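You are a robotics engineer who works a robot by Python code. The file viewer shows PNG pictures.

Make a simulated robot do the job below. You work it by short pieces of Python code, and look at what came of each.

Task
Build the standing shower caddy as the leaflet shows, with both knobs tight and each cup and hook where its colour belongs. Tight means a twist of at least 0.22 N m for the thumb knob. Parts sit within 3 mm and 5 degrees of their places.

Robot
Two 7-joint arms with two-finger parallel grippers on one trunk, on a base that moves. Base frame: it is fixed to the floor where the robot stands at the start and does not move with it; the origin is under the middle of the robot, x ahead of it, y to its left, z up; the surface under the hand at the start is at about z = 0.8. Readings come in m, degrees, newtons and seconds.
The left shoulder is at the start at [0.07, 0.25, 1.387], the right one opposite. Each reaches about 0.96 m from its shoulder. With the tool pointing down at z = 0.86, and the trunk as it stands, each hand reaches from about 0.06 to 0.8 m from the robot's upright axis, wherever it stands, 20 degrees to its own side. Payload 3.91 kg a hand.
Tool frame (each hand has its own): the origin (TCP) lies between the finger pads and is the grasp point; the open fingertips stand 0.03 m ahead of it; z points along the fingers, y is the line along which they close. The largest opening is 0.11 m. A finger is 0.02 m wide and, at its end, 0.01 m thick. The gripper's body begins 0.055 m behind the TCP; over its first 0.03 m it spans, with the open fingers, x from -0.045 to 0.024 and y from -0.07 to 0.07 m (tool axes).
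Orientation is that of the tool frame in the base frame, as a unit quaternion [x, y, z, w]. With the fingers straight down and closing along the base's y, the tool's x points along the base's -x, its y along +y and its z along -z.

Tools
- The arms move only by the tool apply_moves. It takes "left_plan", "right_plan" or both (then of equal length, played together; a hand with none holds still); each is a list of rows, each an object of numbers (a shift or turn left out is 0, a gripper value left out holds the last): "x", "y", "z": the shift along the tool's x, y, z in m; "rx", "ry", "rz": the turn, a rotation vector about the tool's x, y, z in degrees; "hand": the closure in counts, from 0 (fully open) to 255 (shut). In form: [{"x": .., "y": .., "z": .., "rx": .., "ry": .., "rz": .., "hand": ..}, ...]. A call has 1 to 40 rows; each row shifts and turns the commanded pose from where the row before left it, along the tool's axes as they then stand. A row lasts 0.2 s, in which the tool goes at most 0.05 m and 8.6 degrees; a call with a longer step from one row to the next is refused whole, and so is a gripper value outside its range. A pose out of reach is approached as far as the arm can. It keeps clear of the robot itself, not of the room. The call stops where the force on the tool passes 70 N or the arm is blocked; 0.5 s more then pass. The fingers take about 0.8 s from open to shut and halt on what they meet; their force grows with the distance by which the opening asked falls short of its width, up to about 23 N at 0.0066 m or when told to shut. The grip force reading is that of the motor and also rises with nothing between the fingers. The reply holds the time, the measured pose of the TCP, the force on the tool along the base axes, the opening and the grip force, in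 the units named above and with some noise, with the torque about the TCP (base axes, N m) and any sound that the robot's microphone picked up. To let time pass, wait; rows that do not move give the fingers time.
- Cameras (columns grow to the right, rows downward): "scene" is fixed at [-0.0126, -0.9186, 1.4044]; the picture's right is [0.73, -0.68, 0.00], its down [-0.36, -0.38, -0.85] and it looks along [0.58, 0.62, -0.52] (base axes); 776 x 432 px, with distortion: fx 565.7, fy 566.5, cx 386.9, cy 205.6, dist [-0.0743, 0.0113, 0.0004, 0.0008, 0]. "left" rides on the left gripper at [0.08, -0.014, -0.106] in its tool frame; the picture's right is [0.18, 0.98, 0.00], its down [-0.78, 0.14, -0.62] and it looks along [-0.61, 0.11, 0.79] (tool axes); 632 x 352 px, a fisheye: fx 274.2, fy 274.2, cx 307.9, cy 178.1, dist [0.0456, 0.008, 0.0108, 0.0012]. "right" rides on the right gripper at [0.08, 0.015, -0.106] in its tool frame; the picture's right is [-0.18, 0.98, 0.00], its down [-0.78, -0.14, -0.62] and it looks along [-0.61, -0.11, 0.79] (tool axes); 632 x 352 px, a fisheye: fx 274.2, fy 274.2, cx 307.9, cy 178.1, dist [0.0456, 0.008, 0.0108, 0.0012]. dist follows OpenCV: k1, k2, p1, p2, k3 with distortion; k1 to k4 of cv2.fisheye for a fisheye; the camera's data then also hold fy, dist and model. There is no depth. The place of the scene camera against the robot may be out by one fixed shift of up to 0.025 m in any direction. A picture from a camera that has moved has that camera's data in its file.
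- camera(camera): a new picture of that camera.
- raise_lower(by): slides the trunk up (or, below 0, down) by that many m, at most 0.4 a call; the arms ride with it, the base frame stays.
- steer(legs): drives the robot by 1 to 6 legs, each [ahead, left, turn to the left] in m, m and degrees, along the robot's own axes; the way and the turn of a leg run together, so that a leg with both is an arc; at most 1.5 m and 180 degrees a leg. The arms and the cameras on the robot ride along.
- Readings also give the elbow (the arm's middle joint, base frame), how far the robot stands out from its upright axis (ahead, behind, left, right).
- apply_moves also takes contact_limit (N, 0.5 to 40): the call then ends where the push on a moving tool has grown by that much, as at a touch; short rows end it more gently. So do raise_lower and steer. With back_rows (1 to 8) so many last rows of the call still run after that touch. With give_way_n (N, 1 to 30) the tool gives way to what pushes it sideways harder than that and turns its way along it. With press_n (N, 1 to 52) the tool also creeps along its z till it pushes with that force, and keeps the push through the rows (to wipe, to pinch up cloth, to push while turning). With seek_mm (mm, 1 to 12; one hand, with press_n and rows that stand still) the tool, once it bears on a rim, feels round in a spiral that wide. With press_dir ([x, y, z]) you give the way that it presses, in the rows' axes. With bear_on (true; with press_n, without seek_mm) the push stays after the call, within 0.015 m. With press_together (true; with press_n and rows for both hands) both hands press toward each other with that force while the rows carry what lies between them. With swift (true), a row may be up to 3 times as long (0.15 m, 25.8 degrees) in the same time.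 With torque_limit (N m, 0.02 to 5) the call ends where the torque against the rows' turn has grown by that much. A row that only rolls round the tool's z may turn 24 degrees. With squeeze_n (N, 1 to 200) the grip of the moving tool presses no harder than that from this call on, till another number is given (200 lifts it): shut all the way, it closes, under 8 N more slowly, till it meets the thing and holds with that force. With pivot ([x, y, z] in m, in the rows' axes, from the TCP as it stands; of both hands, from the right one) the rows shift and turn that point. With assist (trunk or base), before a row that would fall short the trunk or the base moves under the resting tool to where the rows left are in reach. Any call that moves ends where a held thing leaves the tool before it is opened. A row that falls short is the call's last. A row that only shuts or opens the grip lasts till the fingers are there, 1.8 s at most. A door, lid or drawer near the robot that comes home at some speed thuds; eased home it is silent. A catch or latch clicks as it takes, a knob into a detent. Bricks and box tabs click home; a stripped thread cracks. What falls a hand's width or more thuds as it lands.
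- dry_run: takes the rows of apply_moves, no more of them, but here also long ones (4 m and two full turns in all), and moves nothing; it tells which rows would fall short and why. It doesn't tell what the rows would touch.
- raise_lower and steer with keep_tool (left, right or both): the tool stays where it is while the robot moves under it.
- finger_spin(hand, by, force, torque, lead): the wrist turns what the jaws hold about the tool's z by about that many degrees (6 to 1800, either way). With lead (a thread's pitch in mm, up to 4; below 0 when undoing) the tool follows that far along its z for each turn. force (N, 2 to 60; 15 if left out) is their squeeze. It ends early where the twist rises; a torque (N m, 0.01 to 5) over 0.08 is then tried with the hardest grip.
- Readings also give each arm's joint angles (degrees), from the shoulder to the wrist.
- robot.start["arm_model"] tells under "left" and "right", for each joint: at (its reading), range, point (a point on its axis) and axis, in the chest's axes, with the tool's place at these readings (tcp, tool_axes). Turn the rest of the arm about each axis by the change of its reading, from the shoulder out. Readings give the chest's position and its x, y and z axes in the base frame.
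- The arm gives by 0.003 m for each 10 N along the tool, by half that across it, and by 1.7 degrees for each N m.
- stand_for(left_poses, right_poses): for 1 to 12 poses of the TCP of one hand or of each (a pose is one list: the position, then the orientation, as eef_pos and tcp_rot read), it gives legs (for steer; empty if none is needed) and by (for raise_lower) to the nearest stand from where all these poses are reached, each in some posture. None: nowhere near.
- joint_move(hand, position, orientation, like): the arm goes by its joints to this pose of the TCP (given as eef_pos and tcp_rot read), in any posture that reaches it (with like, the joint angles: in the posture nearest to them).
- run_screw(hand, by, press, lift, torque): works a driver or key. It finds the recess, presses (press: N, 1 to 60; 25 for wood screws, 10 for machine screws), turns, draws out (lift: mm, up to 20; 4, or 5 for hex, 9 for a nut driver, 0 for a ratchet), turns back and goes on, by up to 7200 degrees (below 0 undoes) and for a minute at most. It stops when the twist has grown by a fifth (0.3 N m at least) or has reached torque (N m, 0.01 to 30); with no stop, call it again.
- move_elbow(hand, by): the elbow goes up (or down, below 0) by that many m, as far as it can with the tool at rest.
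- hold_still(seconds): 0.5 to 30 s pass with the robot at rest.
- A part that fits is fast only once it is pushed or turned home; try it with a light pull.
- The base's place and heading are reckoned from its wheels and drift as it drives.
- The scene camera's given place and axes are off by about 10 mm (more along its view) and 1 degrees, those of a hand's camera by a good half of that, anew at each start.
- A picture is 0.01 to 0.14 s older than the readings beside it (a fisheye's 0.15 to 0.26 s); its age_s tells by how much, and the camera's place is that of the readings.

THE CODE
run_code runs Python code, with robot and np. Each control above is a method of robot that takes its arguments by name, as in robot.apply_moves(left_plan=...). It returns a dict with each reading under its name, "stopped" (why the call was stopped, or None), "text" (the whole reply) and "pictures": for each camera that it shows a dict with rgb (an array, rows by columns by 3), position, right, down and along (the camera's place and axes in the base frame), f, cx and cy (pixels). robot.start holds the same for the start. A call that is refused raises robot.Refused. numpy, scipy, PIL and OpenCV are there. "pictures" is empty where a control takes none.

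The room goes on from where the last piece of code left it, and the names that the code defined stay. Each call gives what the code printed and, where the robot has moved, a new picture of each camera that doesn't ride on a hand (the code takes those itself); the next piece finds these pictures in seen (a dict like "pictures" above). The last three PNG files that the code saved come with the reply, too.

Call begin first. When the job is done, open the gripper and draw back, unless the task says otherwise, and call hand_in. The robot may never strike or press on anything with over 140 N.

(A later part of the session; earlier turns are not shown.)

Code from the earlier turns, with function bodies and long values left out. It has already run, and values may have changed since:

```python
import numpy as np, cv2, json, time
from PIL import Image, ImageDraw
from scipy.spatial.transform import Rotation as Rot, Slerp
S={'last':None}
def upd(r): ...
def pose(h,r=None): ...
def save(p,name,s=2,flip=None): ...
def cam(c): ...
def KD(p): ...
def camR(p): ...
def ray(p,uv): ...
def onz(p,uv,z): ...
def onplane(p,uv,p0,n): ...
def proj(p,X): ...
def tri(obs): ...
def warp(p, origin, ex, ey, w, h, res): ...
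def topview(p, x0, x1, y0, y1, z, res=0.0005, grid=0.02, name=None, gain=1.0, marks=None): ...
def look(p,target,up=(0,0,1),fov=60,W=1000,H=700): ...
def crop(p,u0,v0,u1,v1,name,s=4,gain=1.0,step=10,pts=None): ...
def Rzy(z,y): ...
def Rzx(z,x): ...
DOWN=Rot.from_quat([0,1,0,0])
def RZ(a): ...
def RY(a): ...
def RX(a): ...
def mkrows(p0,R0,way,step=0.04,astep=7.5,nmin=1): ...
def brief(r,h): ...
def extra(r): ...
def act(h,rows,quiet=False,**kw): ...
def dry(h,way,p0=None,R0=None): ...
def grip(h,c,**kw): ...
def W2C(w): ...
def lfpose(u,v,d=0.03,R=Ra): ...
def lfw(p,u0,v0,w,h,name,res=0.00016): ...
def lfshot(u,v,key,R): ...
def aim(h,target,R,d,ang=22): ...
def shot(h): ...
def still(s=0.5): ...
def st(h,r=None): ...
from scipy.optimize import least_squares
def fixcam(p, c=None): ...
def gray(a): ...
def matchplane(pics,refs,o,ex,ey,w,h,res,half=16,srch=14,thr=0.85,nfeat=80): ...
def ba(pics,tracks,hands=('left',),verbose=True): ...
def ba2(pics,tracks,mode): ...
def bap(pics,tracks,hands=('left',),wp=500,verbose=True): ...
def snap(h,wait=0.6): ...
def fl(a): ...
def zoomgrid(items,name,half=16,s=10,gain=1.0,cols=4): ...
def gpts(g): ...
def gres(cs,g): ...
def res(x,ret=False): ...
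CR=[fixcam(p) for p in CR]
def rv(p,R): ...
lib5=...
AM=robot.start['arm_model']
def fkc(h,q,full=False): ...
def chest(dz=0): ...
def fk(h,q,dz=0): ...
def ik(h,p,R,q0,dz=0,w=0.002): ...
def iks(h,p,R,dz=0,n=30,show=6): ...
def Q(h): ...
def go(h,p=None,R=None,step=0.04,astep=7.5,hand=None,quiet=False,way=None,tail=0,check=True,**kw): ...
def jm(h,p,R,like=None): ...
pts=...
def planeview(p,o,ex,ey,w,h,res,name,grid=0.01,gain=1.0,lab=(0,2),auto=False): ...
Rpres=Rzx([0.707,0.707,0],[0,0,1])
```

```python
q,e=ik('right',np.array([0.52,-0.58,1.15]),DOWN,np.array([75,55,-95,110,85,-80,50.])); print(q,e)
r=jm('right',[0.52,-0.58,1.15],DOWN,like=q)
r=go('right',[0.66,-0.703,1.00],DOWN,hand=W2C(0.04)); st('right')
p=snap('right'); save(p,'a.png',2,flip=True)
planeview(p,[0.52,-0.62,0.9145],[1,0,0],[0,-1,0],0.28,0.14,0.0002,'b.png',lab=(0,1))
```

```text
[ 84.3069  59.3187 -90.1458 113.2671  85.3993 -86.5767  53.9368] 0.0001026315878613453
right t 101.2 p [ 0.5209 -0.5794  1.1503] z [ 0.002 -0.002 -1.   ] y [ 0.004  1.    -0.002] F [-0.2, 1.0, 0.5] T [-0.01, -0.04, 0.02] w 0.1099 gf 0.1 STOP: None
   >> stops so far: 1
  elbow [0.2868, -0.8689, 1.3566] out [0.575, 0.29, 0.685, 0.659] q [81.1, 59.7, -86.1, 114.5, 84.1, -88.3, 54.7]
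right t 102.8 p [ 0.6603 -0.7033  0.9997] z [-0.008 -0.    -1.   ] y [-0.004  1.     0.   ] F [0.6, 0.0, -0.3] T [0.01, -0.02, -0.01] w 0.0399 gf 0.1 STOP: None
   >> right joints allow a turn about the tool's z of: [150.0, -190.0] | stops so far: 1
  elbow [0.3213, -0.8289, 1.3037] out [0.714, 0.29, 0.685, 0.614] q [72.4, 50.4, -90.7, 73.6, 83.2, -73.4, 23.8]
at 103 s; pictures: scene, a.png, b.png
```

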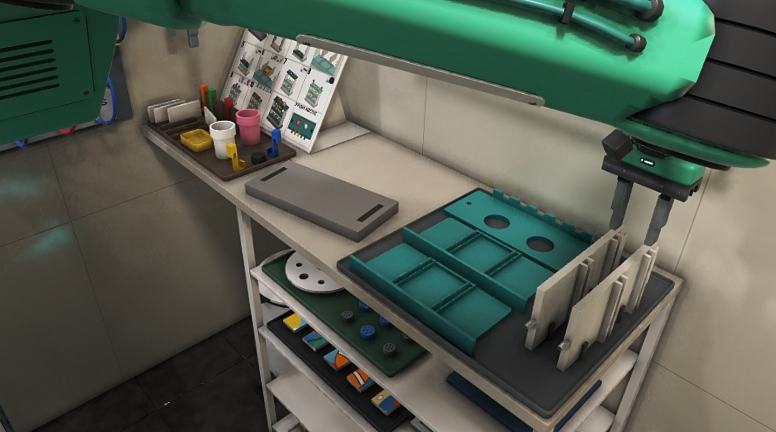

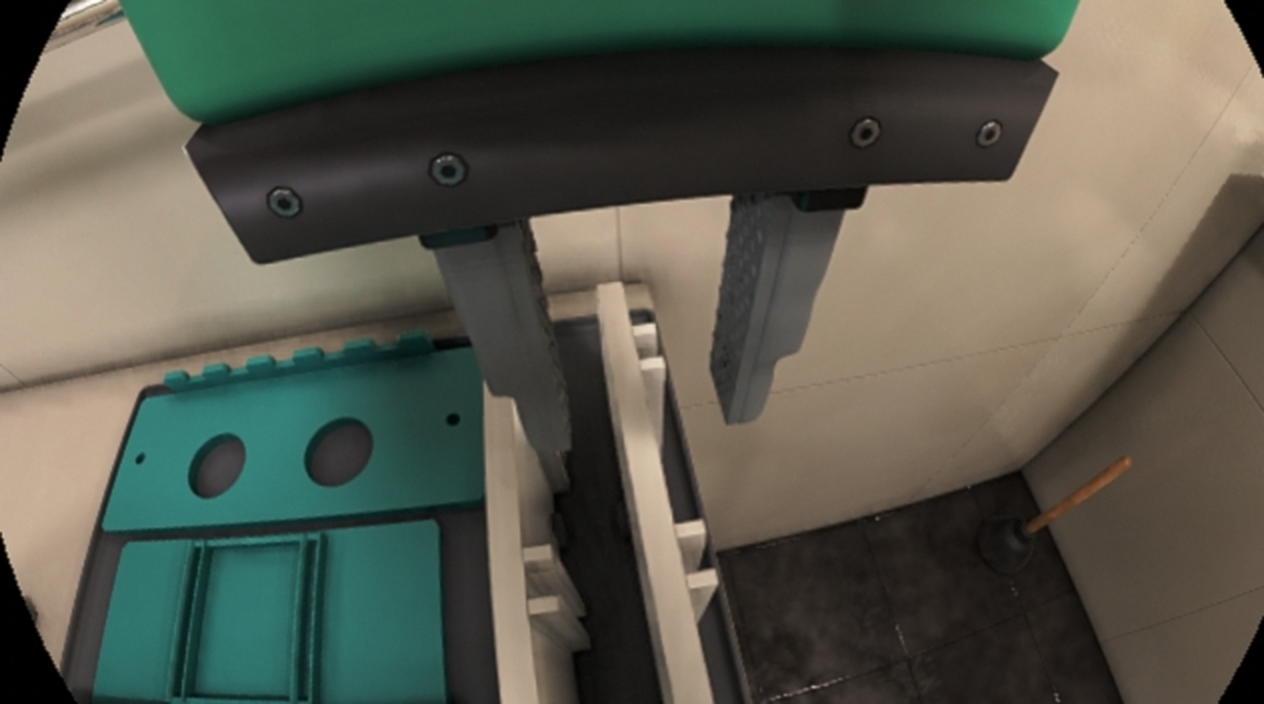

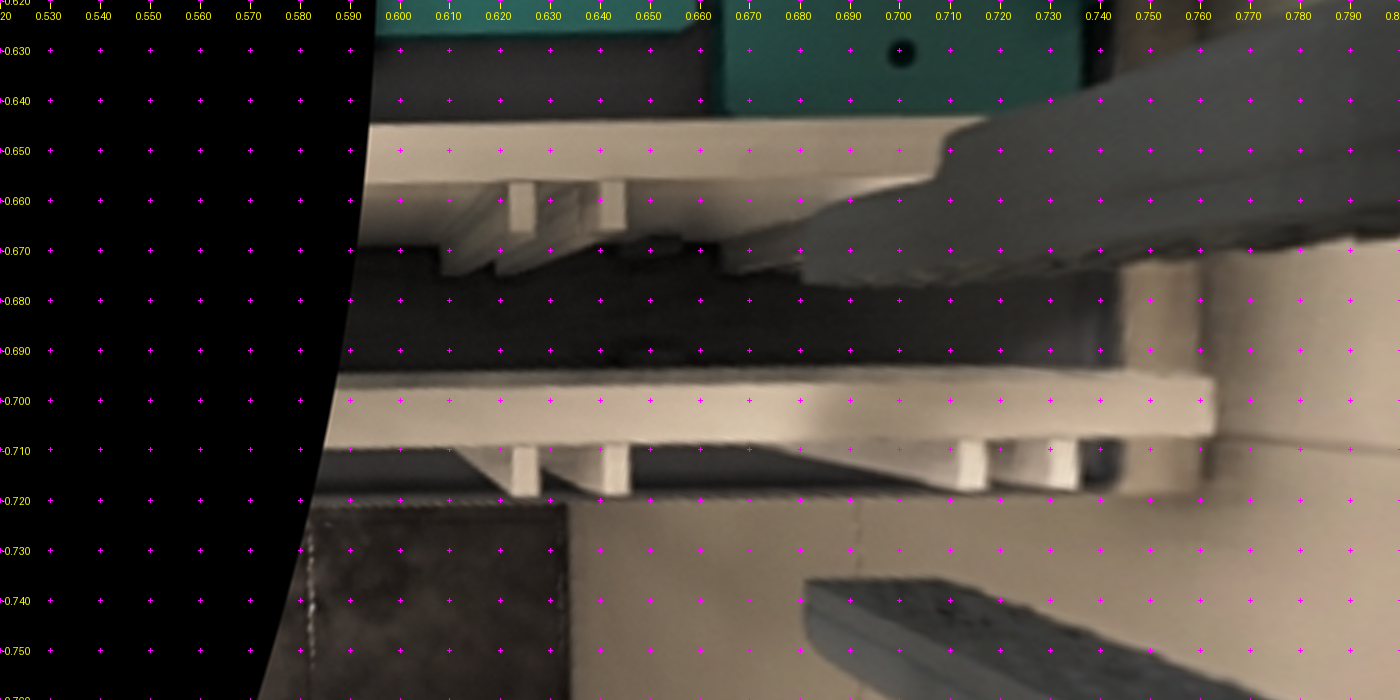

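```python
Rg=RZ(0.7)*DOWN
r=go('right',[0.661,-0.7025,0.96],Rg,hand=W2C(0.03),tail=2)
r=go('right',[0.661,-0.7025,0.892],Rg,step=0.02,contact_limit=6)
r=still(0.6); brief(r,'right')
if not r['stopped']:
    r=grip('right',255)
    p,R=pose('right')
    r=go('right',p+[0,0,0.045],R,step=0.01,tail=4)
    p=snap('right'); save(p,'a.png',2,flip=True)
```

```text
right t 104.4 p [ 0.6618 -0.7005  0.9605] z [-0.     0.004 -1.   ] y [-0.004  1.     0.004] F [0.5, 0.4, -0.2] T [0.04, 0.0, 0.01] w 0.0303 gf 0.1 STOP: None
   >> right joints allow a turn about the tool's z of: [150.0, -190.0] | stops so far: 1
right t 107.6 p [ 0.6608 -0.7024  0.8909] z [ 0.002 -0.002 -1.   ] y [-0.02   1.    -0.002] F [0.1, -0.3, -1.2] T [0.0, 0.0, -0.02] w 0.0303 gf 0.1 STOP: None
   >> right joints allow a turn about the tool's z of: [150.0, -190.0] | stops so far: 1
right t 108.2 p [ 0.6608 -0.7023  0.891 ] z [ 0.002 -0.002 -1.   ] y [-0.022  1.    -0.002] F [-0.6, 0.0, -0.7] T [-0.01, -0.04, 0.02] w 0.0303 gf 0.0 STOP: None
right t 109.1 p [ 0.6612 -0.7029  0.8911] z [ 0.002 -0.002 -1.   ] y [-0.02   1.    -0.002] F [-0.9, -0.4, 0.6] T [-0.01, -0.02, -0.08] w 0.0119 gf 22.7 STOP: None
   >> right joints allow a turn about the tool's z of: [150.0, -190.0] | stops so far: 1
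right t 111.0 p [ 0.6599 -0.7036  0.9361] z [ 0.002 -0.002 -1.   ] y [-0.024  1.    -0.002] F [0.2, -1.3, -2.6] T [0.03, -0.01, 0.01] w 0.0119 gf 22.6 STOP: None
   >> right joints allow a turn about the tool's z of: [150.0, -190.0] | stops so far: 1
at 112 s; pictures: scene, a.png
```

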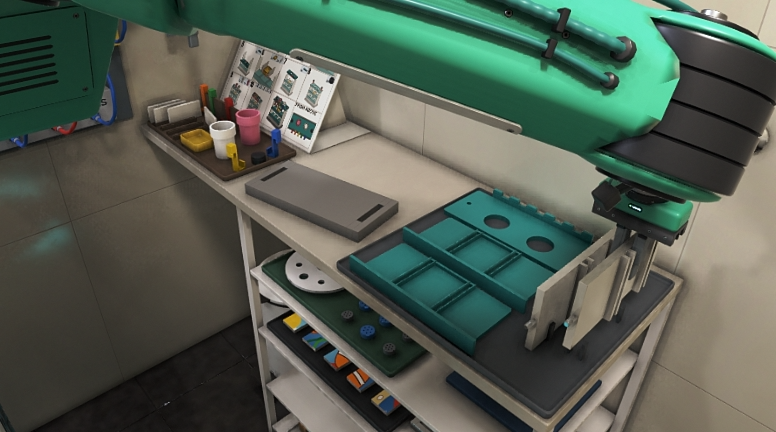

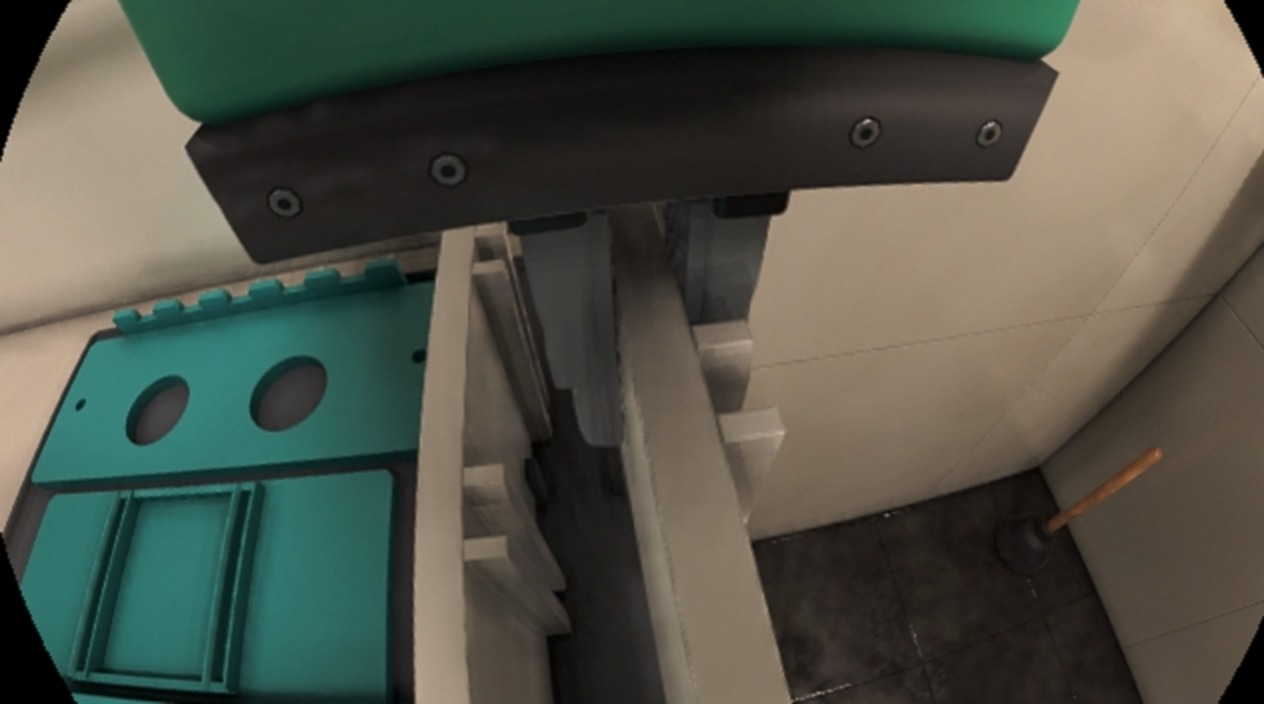

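```python
p,R=pose('right')
r=go('right',way=[([0.655,-0.7035,1.02],R),([0.55,-0.62,1.08],DOWN)],step=0.025)
Rpres=Rzx([0,1,0],[0,0,1])
way=[([0.53,-0.45,1.08],RZ(-90)*DOWN),([0.52,-0.29,1.04],Rpres)]
r=dry('right',way)
way2=[([0.52,-0.29,1.06],Rpres)]
r=dry('right',way2)
iks('right',[0.52,-0.29,1.04],Rpres);st('right')
```

```text
right t 114.2 p [ 0.551  -0.6204  1.0799] z [ 0.002 -0.002 -1.   ] y [ 0.006  1.    -0.002] F [0.0, -0.4, -1.0] T [0.0, -0.06, -0.01] w 0.0119 gf 23.0 STOP: None
   >> right joints allow a turn about the tool's z of: [120.0, -210.0] | stops so far: 1
every row is in reach
every row is in reach
margin 54 [ 31.  32. -57.  90. -41.  45. -98.] elbow [ 0.254 -0.733  1.092]
margin 54 [ 29.  31. -55.  90. -44.  46. -97.] elbow [ 0.249 -0.729  1.086]
margin 54 [ 30.  32. -55.  90. -43.  45. -97.] elbow [ 0.25  -0.73   1.087]
margin 54 [ 31.  32. -58.  90. -40.  44. -99.] elbow [ 0.256 -0.734  1.094]
margin 54 [  35.   34.  -63.   90.  -34.   42. -103.] elbow [ 0.269 -0.743  1.109]
margin 53 [  47.   37.  -81.   90.  -12.   38. -119.] elbow [ 0.31 -0.76  1.16]
  elbow [0.2774, -0.8722, 1.3365] out [0.606, 0.29, 0.685, 0.66] q [76.6, 60.2, -89.9, 105.7, 80.1, -80.6, 46.6]
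at 114 s; pictures: scene
```

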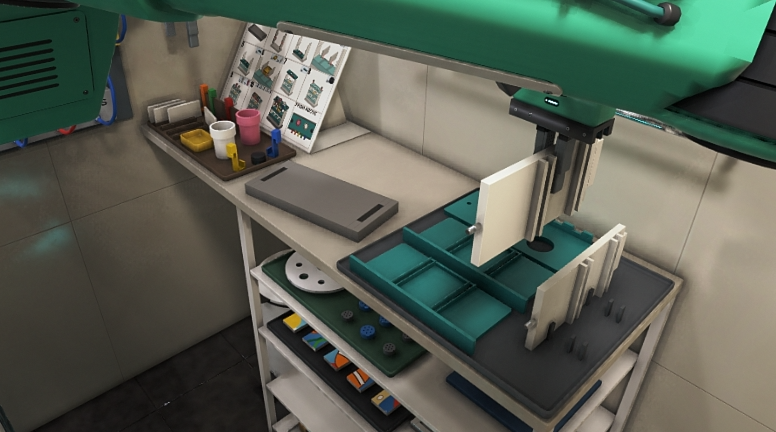

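```python
r=go('right',[0.53,-0.45,1.08],RZ(-90)*DOWN,astep=6); st('right')
r=go('right',[0.52,-0.29,1.04],Rpres,astep=5); st('right')
r=go('left',[0.50,0.0,1.22],DOWN); st('left')
pL=snap('left'); save(pL,'a.png',2,flip=True)
```

```text
right t 118.2 p [ 0.5287 -0.4498  1.0804] z [ 0.     0.003 -1.   ] y [ 1.    -0.003 -0.   ] F [-0.3, 0.4, -2.4] T [-0.03, 0.01, 0.02] w 0.0119 gf 23.4 STOP: None
   >> right joints allow a turn about the tool's z of: [10.0, -330.0] | stops so far: 1
  elbow [0.368, -0.7846, 1.2911] out [0.585, 0.29, 0.686, 0.572] q [72.3, 41.9, -85.2, 109.9, 75.1, -87.5, 157.6]
right t 122.2 p [ 0.5201 -0.2925  1.0399] z [-0.002  1.     0.004] y [1.    0.002 0.002] F [0.1, 0.4, -1.6] T [-0.06, 0.0, 0.03] w 0.0119 gf 23.0 STOP: None
   >> right joints allow a turn about the tool's z of: [100.0, -270.0] | stops so far: 1
  elbow [0.2335, -0.718, 1.0735] out [0.577, 0.29, 0.686, 0.521] q [25.5, 29.7, -49.2, 91.1, 130.8, -48.5, 86.2]
left t 124.7 p [ 0.5004 -0.0017  1.219 ] z [ 0.004  0.004 -1.   ] y [-0.002  1.     0.004] F [-0.4, 0.3, -0.2] T [-0.01, -0.01, -0.02] w 0.1102 gf 0.0 STOP: None
   >> left joints allow a turn about the tool's z of: [230.0, -110.0] | stops so far: 1
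  elbow [0.296, 0.2797, 1.2738] out [0.577, 0.29, 0.647, 0.526] q [60.5, 53.5, -49.4, 119.3, 81.8, -112.0, 58.3]
at 125 s; pictures: scene, a.png
```

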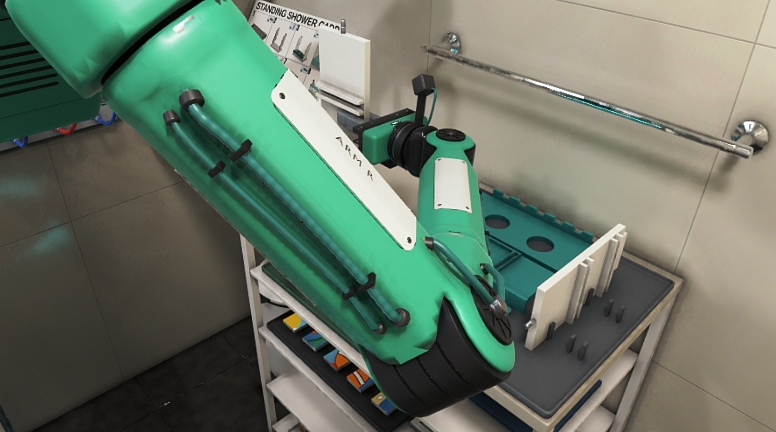

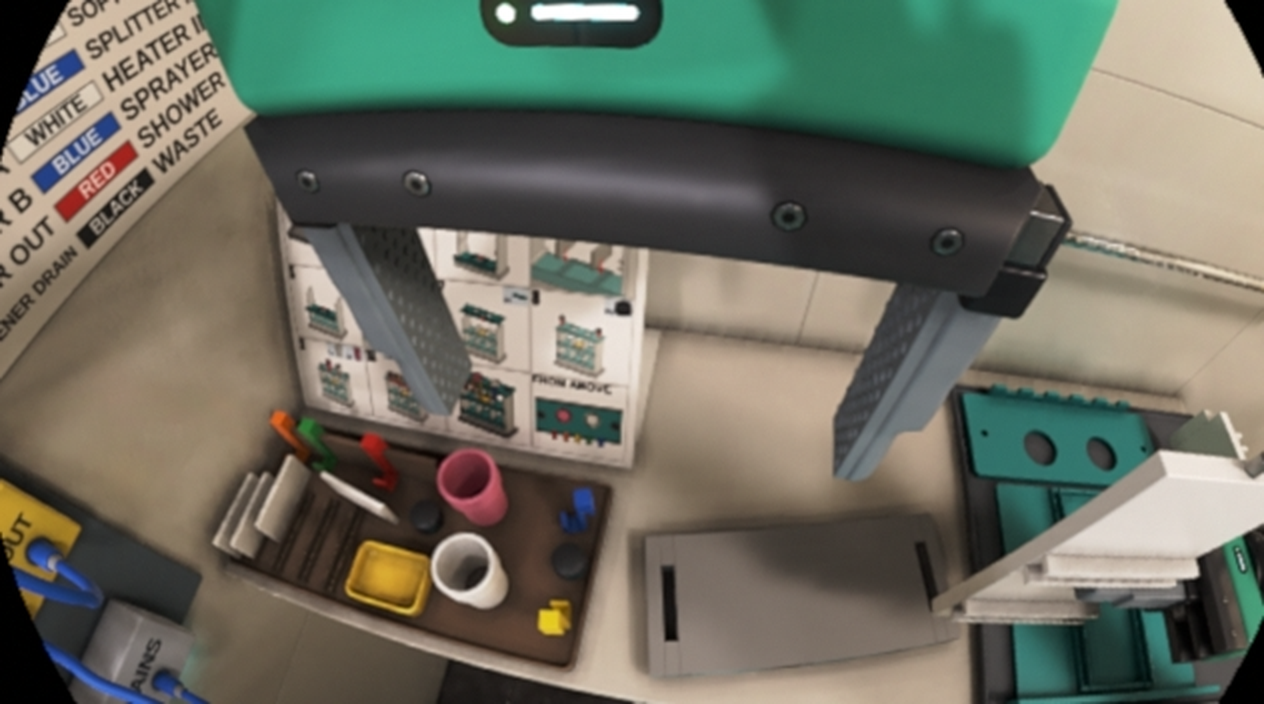

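```python
pr_,Rr_=pose('right'); top=pr_+Rr_.apply([0.128,0,0.0315]); print(top)
Rh=RZ(-90)*DOWN
r=go('left',way=[([0.52,-0.12,1.27],RZ(-45)*DOWN),([top[0],top[1],top[2]+0.07],Rh)],hand=W2C(0.05)); st('left')
pL=snap('left'); 
def box(c,R,sx,sy,sz):
    return np.array([c+R.apply([a*sx/2,b*sy/2,d*sz/2]) for a in(-1,1) for b in(-1,1) for d in(-1,1)])
def overlay(p,segs,name,s=2,flip=True,col=(255,0,0),box_=None,gain=1.0):
    a=np.clip(np.asarray(p['rgb']).astype(float)*gain,0,255).astype(np.uint8)
    u0,v0,u1,v1=box_ or (0,0,a.shape[1],a.shape[0])
    im=Image.fromarray(a[v0:v1,u0:u1]); im=im.resize((im.width*s,im.height*s),Image.BICUBIC); d=ImageDraw.Draw(im)
    for A,B in segs:
        uv=proj(p,np.linspace(A,B,12)); d.line([tuple((q-[u0,v0]+.5)*s) for q in uv],fill=col)
    if flip: im=im.rotate(180)
    im.save(name)
def boxsegs(c,R,sx,sy,sz):
    B=box(np.array(c),R,sx,sy,sz); return [(B[i],B[j]) for i in range(8) for j in range(i) if bin(i^j).count('1')==1]
overlay(pL,boxsegs(pr_+Rr_.apply([0.128-0.1145,0,0.0315]),Rr_,0.229,0.012,0.11),'a.png')
planeview(pL,[top[0]+0.05,top[1]+0.09,top[2]],[0,-1,0],[-1,0,0],0.18,0.10,0.00015,'b.png',lab=(1,0))
```

```text
[ 0.5192 -0.2609  1.1667]
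left t 128.4 p [ 0.5194 -0.2598  1.2384] z [ 0.003 -0.    -1.   ] y [ 1.    -0.003  0.003] F [0.0, -0.7, -0.1] T [0.0, 0.0, -0.01] w 0.0499 gf 0.0 STOP: None
   >> left joints allow a turn about the tool's z of: [160.0, -180.0] | stops so far: 1
  elbow [0.4524, 0.1003, 1.3768] out [0.577, 0.29, 0.452, 0.526] q [87.7, 22.4, -80.9, 105.2, 89.7, -98.5, -7.5]
at 129 s; pictures: scene, a.png, b.png
```

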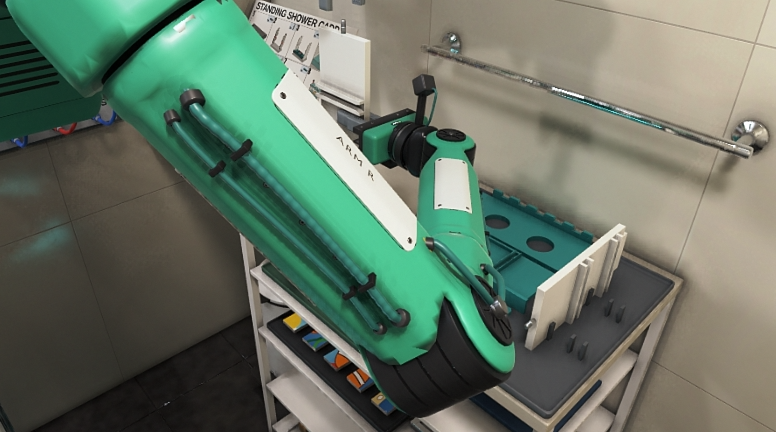

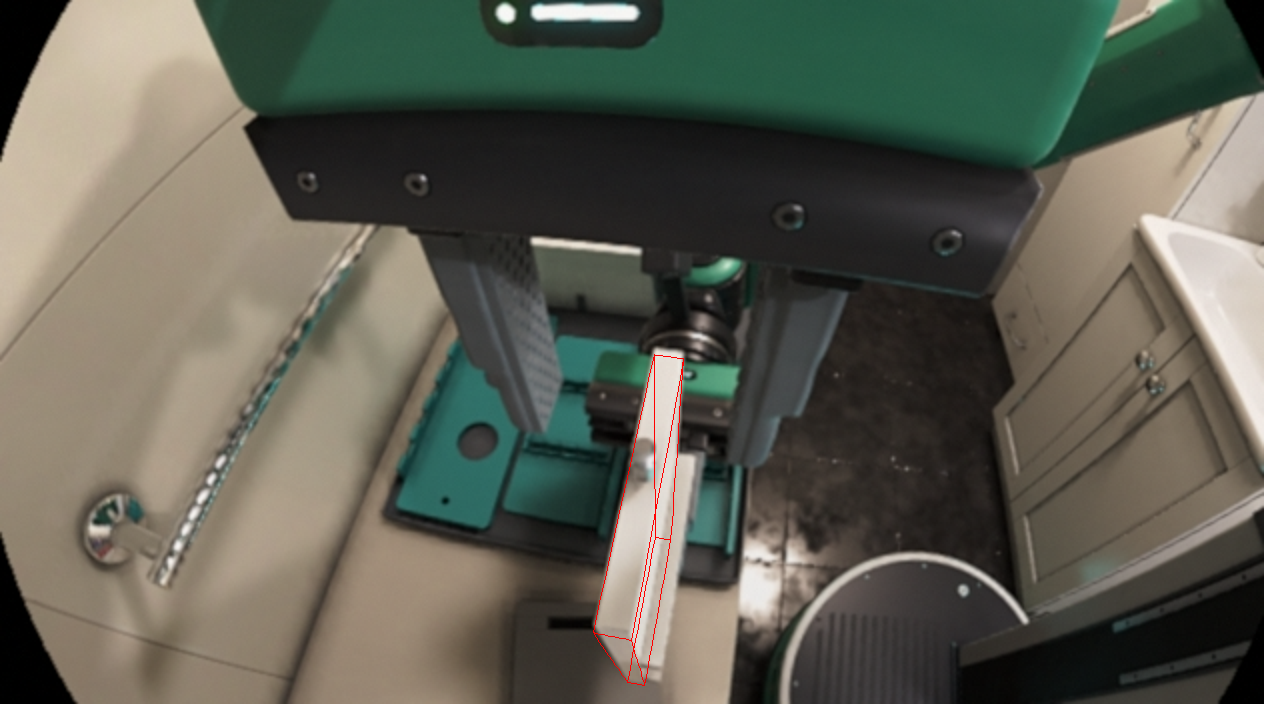

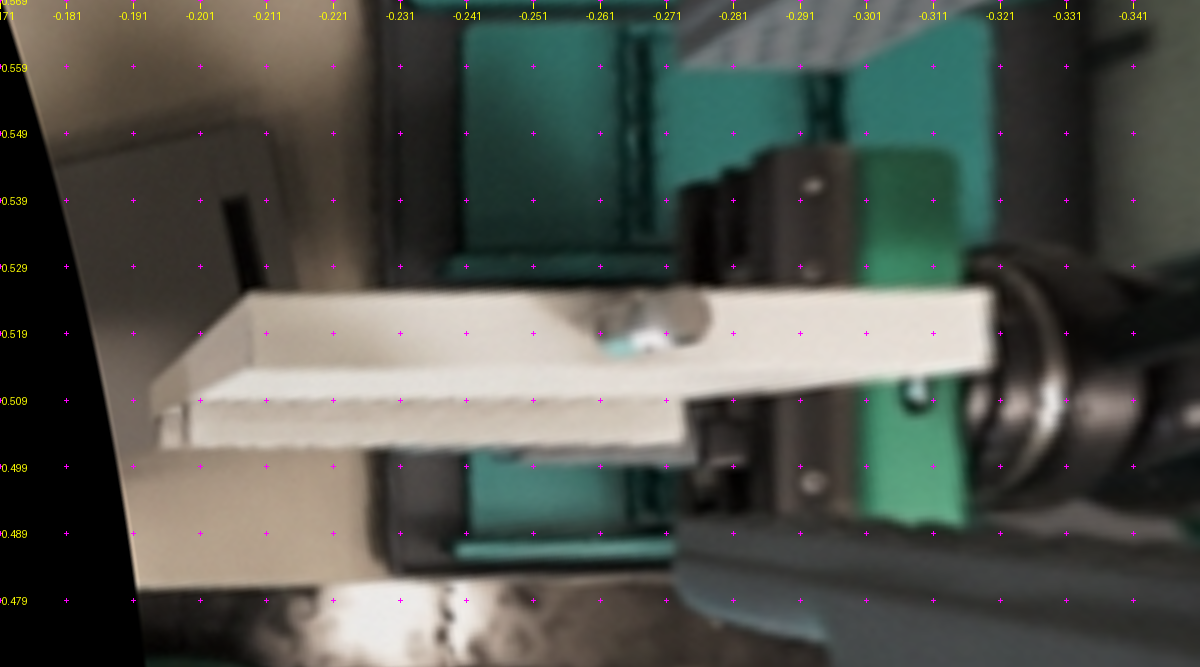

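```python
r=go('left',[0.5196,-0.263,1.144],Rh,step=0.02,contact_limit=5,hand=W2C(0.035))
r=still(0.6); brief(r,'left'); brief(r,'right')
pL=snap('left',0); save(pL,'a.png',2,flip=True)
if not r['stopped']:
    r=grip('left',255); brief(r,'right')
```

```text
left t 133.2 p [ 0.5192 -0.262   1.1435] z [ 0.003  0.003 -1.   ] y [ 1.    -0.001  0.003] F [0.4, -0.6, 0.4] T [-0.01, -0.01, 0.01] w 0.0351 gf 0.1 STOP: None
   >> left joints allow a turn about the tool's z of: [160.0, -180.0] | stops so far: 1
left t 133.8 p [ 0.5197 -0.2619  1.1436] z [ 0.003  0.003 -1.   ] y [ 1.    -0.001  0.003] F [0.4, -0.3, 0.7] T [0.02, -0.02, 0.0] w 0.0351 gf 0.1 STOP: None
right t 133.8 p [ 0.5215 -0.2922  1.0392] z [-0.002  1.     0.002] y [1.    0.002 0.   ] F [0.5, -0.2, -3.4] T [-0.07, 0.02, -0.03] w 0.0119 gf 22.7 STOP: None
left t 135.0 p [ 0.5197 -0.2627  1.1455] z [ 0.003  0.003 -1.   ] y [1.    0.006 0.003] F [1.0, 0.3, 0.6] T [-0.01, -0.07, -0.01] w 0.0117 gf 23.0 STOP: None
   >> left joints allow a turn about the tool's z of: [160.0, -180.0] | stops so far: 1
right t 135.0 p [ 0.5213 -0.2922  1.0392] z [-0.001  1.     0.003] y [1.    0.001 0.003] F [-0.1, 0.4, -2.1] T [-0.05, -0.05, 0.05] w 0.0119 gf 23.1 STOP: None
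at 135 s; pictures: scene, a.png
```

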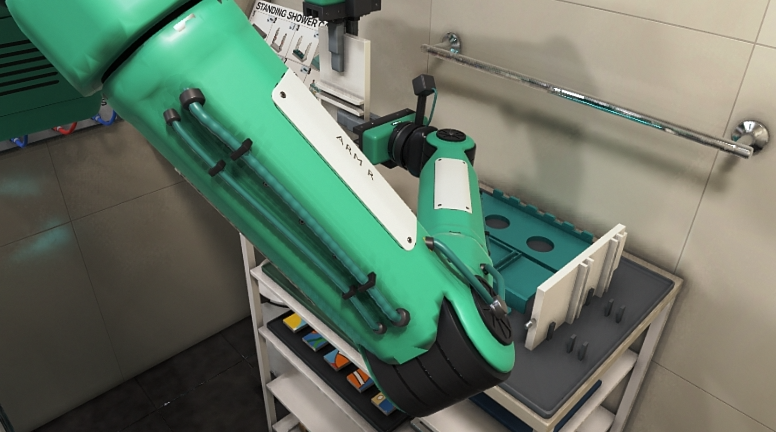

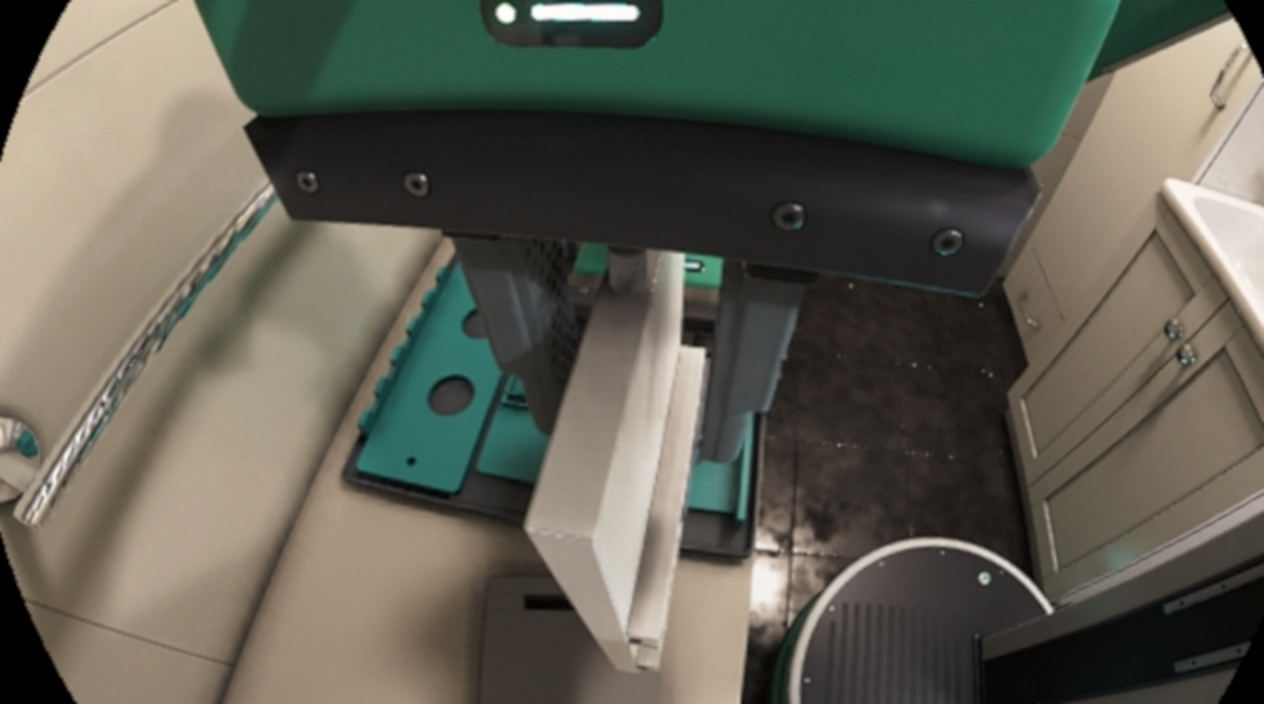

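```python
r=grip('right',W2C(0.05)); brief(r,'left')
p,R=pose('right'); r=go('right',p+[0,-0.10,0],R,step=0.025)
slotL=np.array([0.5277,-0.0145,0.8245]); slotR=np.array([0.5812,-0.2573,0.8245]); YAW=12.4
r=go('left',way=[([0.525,-0.12,1.14],RZ(-40)*DOWN),(slotL+[0,0,0.27],RZ(YAW)*DOWN)],step=0.025,astep=5); st('left')
pL=snap('left'); save(pL,'a.png',2,flip=True)
pR=snap('right',0); save(pR,'b.png',2)
```

```text
right t 137.0 p [ 0.521  -0.2922  1.0412] z [-0.004  1.     0.002] y [1.    0.004 0.002] F [0.9, 0.5, 0.3] T [0.01, -0.02, -0.01] w 0.0499 gf 0.1 STOP: None
   >> right joints allow a turn about the tool's z of: [100.0, -270.0] | stops so far: 1
left t 137.0 p [ 0.5197 -0.2614  1.1427] z [ 0.001  0.001 -1.   ] y [1.    0.008 0.001] F [1.1, -0.4, 0.3] T [-0.01, -0.01, -0.02] w 0.0117 gf 23.0 STOP: None
right t 138.3 p [ 0.5181 -0.3908  1.0395] z [-0.006  1.     0.004] y [1.    0.006 0.002] F [-0.6, -0.3, 1.4] T [0.0, 0.0, 0.0] w 0.0499 gf 0.2 STOP: None
   >> right joints allow a turn about the tool's z of: [100.0, -270.0] | stops so far: 1
left t 143.5 p [ 0.5275 -0.0173  1.0947] z [-0.005 -0.007 -1.   ] y [-0.205  0.979 -0.005] F [0.4, 0.1, 0.1] T [0.0, 0.03, 0.02] w 0.0117 gf 23.2 STOP: None
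   >> left joints allow a turn about the tool's z of: [240.0, -100.0] | stops so far: 1
  elbow [0.3062, 0.2826, 1.3104] out [0.583, 0.29, 0.642, 0.576] q [71.1, 54.8, -81.7, 111.8, 77.5, -87.2, 68.4]
at 144 s; pictures: scene, a.png, b.png
```

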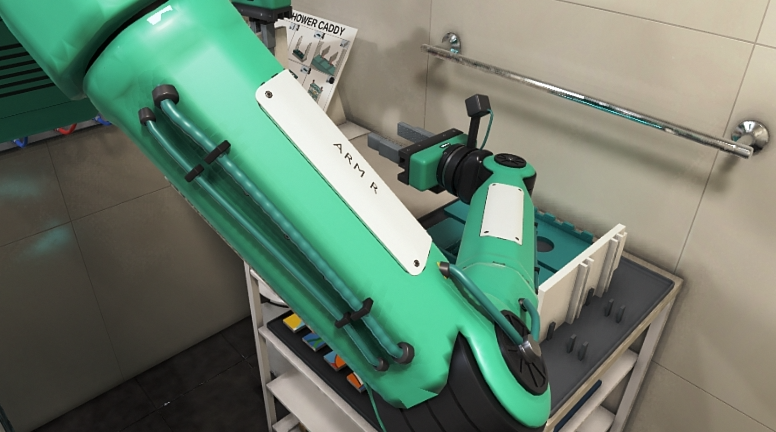

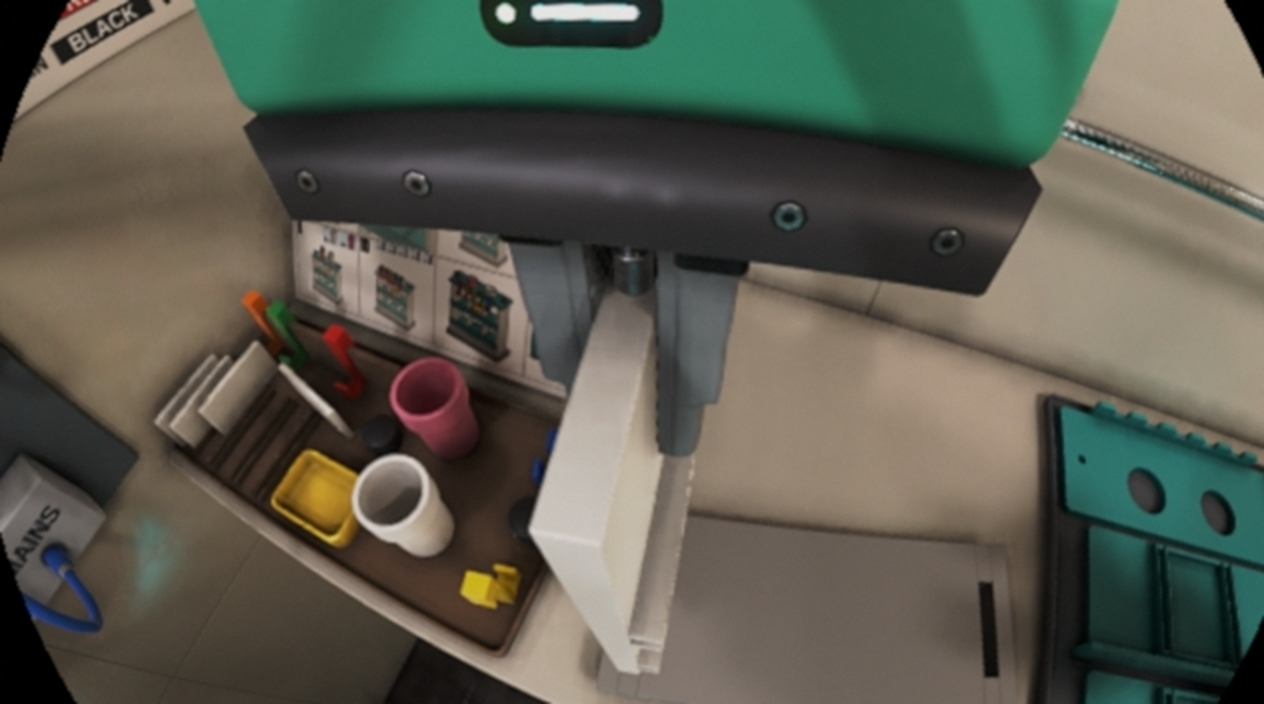

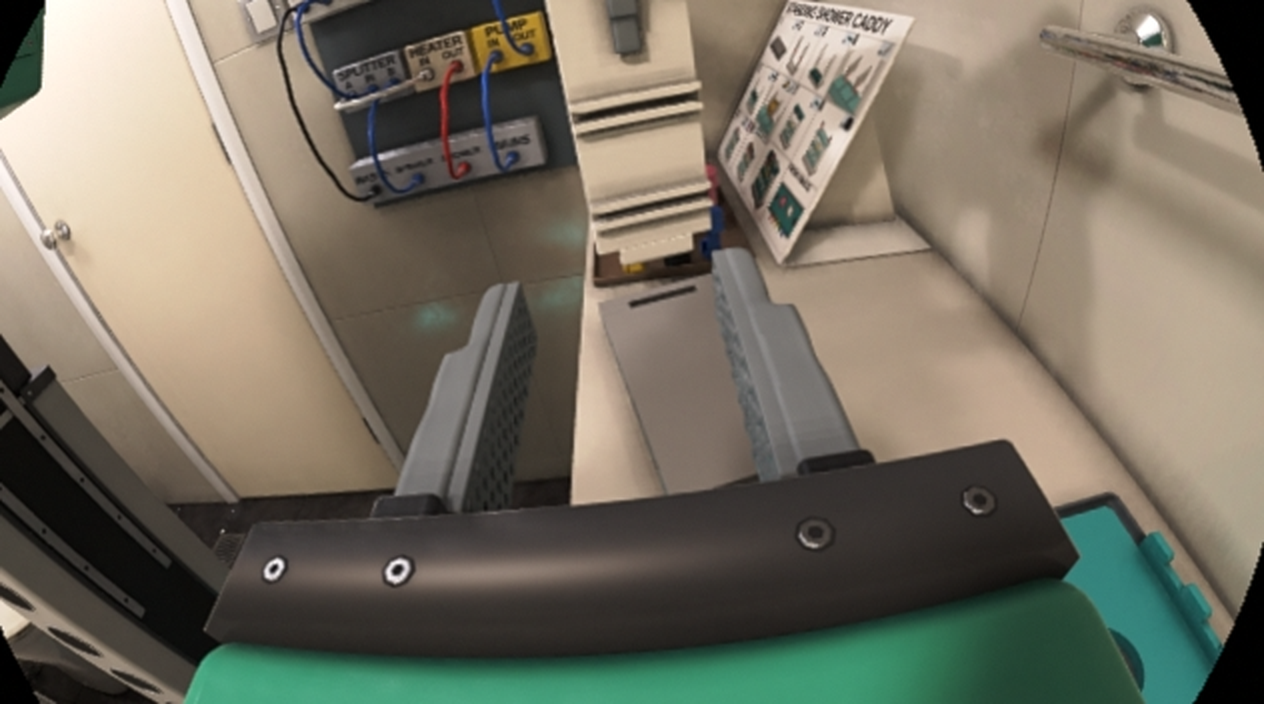

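```python
def obsR(head,tilt):
    z=np.array([np.cos(np.radians(head))*np.cos(np.radians(tilt)),np.sin(np.radians(head))*np.cos(np.radians(tilt)),-np.sin(np.radians(tilt))])
    return Rzx(z,[0,0,1])
dv=np.array([np.cos(np.radians(YAW)),np.sin(np.radians(YAW)),0]); lv=np.array([-dv[1],dv[0],0]); uz=np.array([0,0,1.])
r=go('left',slotL+[0,0,0.232],RZ(YAW)*DOWN,step=0.01,tail=2)
Ro=obsR(YAW+90,12)
r=go('right',way=[(slotL-lv*0.2+uz*0.14,Ro),(slotL-lv*0.075+uz*0.06,Ro)],hand=0,step=0.025); st('right')
pS=snap('right'); save(pS,'a.png',2)
planeview(pS,slotL-lv*0.0063-dv*0.07+uz*0.09,dv,-uz,0.14,0.11,0.0001,'b.png',lab=None,auto=True)
for head,tilt in [(YAW,25),(YAW+15,25),(YAW+30,20)]:
    R=obsR(head,tilt); hz=R.apply([0,0,1]); hz[2]=0; hz/=np.linalg.norm(hz)
    dry('right',[(slotL-lv*0.15-dv*0.13+uz*0.08,obsR(YAW+50,20)),(slotL-hz*0.115+uz*0.06,R)])
```

```text
left t 145.6 p [ 0.5286 -0.0141  1.0563] z [-0.002  0.002 -1.   ] y [-0.223  0.975  0.002] F [-0.2, 0.2, 0.4] T [0.02, 0.0, -0.03] w 0.0117 gf 23.3 STOP: None
   >> left joints allow a turn about the tool's z of: [240.0, -100.0] | stops so far: 1
right t 149.8 p [ 0.5438 -0.0882  0.8854] z [-0.21   0.955 -0.209] y [0.977 0.215 0.   ] F [-0.2, -0.2, -0.6] T [0.04, 0.0, 0.0] w 0.1098 gf 0.1 STOP: None
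   >> right joints allow a turn about the tool's z of: [110.0, -240.0] | stops so far: 1
  elbow [0.3166, -0.488, 1.0788] out [0.641, 0.29, 0.64, 0.312] q [37.9, -4.1, -60.6, 40.7, 121.9, -58.5, 71.6]
every row is in reach
every row is in reach
every row is in reach
at 150 s; pictures: scene, a.png, b.png
```

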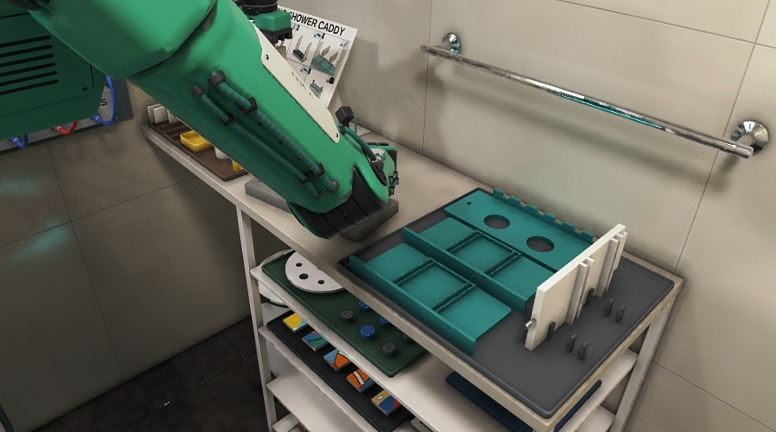

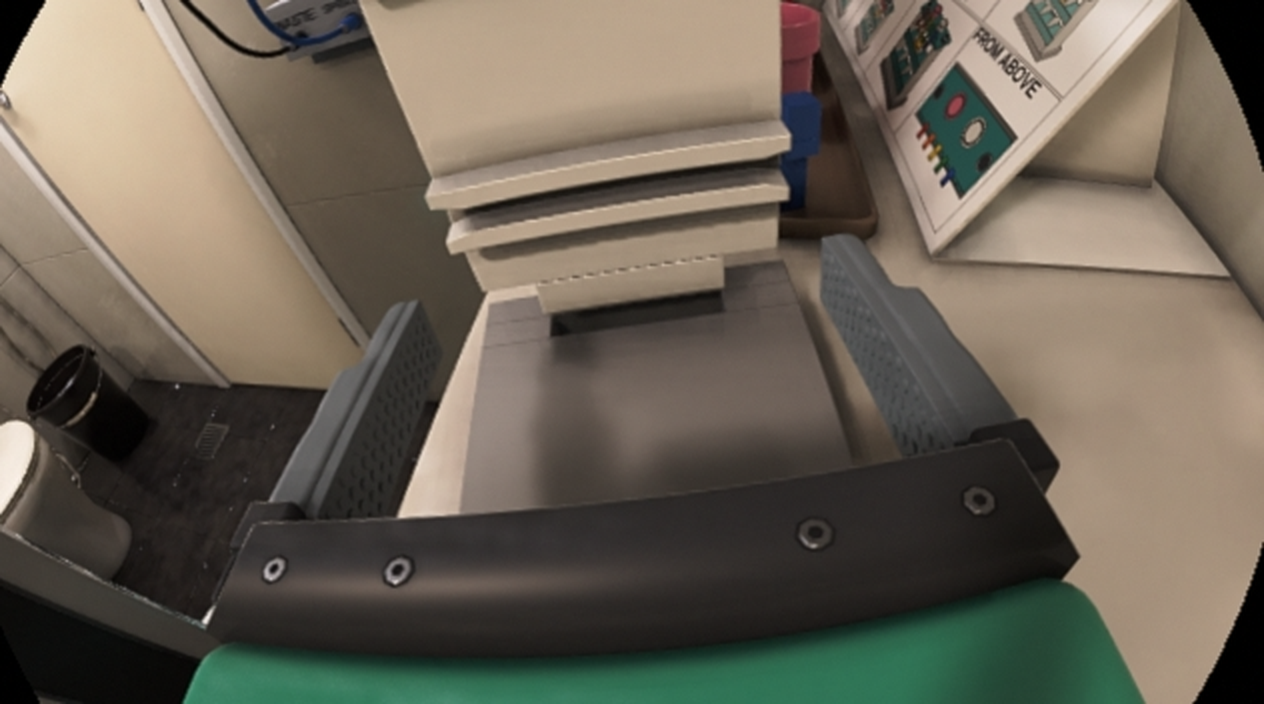

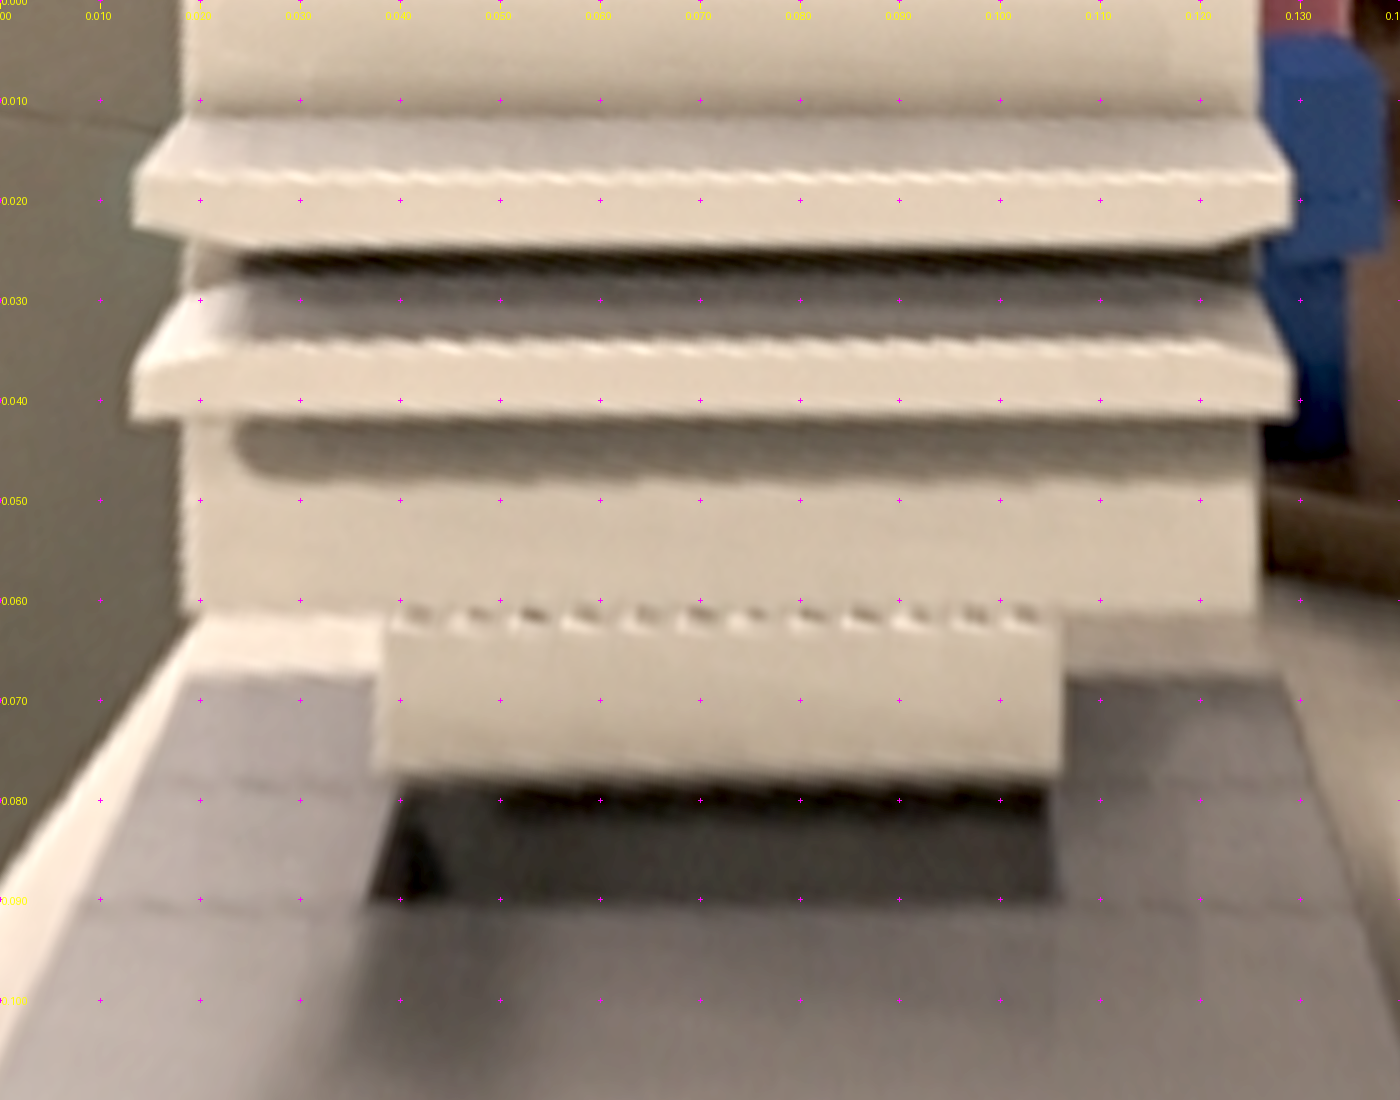

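```python
Rf=obsR(YAW+8,25); hz=Rf.apply([0,0,1]); hz[2]=0; hz/=np.linalg.norm(hz)
r=go('right',way=[(slotL-lv*0.14+uz*0.075,Ro),(slotL-lv*0.15-dv*0.13+uz*0.08,obsR(YAW+50,20)),(slotL-hz*0.115+uz*0.06,Rf)],step=0.025); st('right')
pF=snap('right'); save(pF,'a.png',2)
planeview(pF,slotL+lv*0.04-dv*0.035+uz*0.06,-lv,-uz,0.08,0.10,0.0001,'b.png',lab=None,auto=True)
```

```text
right t 154.0 p [ 0.4211 -0.0554  0.8856] z [ 0.849  0.312 -0.426] y [ 0.344 -0.939 -0.001] F [-0.2, 0.8, 0.0] T [0.02, -0.02, -0.03] w 0.1098 gf 0.0 STOP: None
   >> right joints allow a turn about the tool's z of: [100.0, -280.0] | stops so far: 1
  elbow [0.2883, -0.4755, 1.0561] out [0.581, 0.29, 0.64, 0.312] q [34.2, -5.5, -102.4, 79.1, 148.1, 73.3, 95.2]
at 155 s; pictures: scene, a.png, b.png
```

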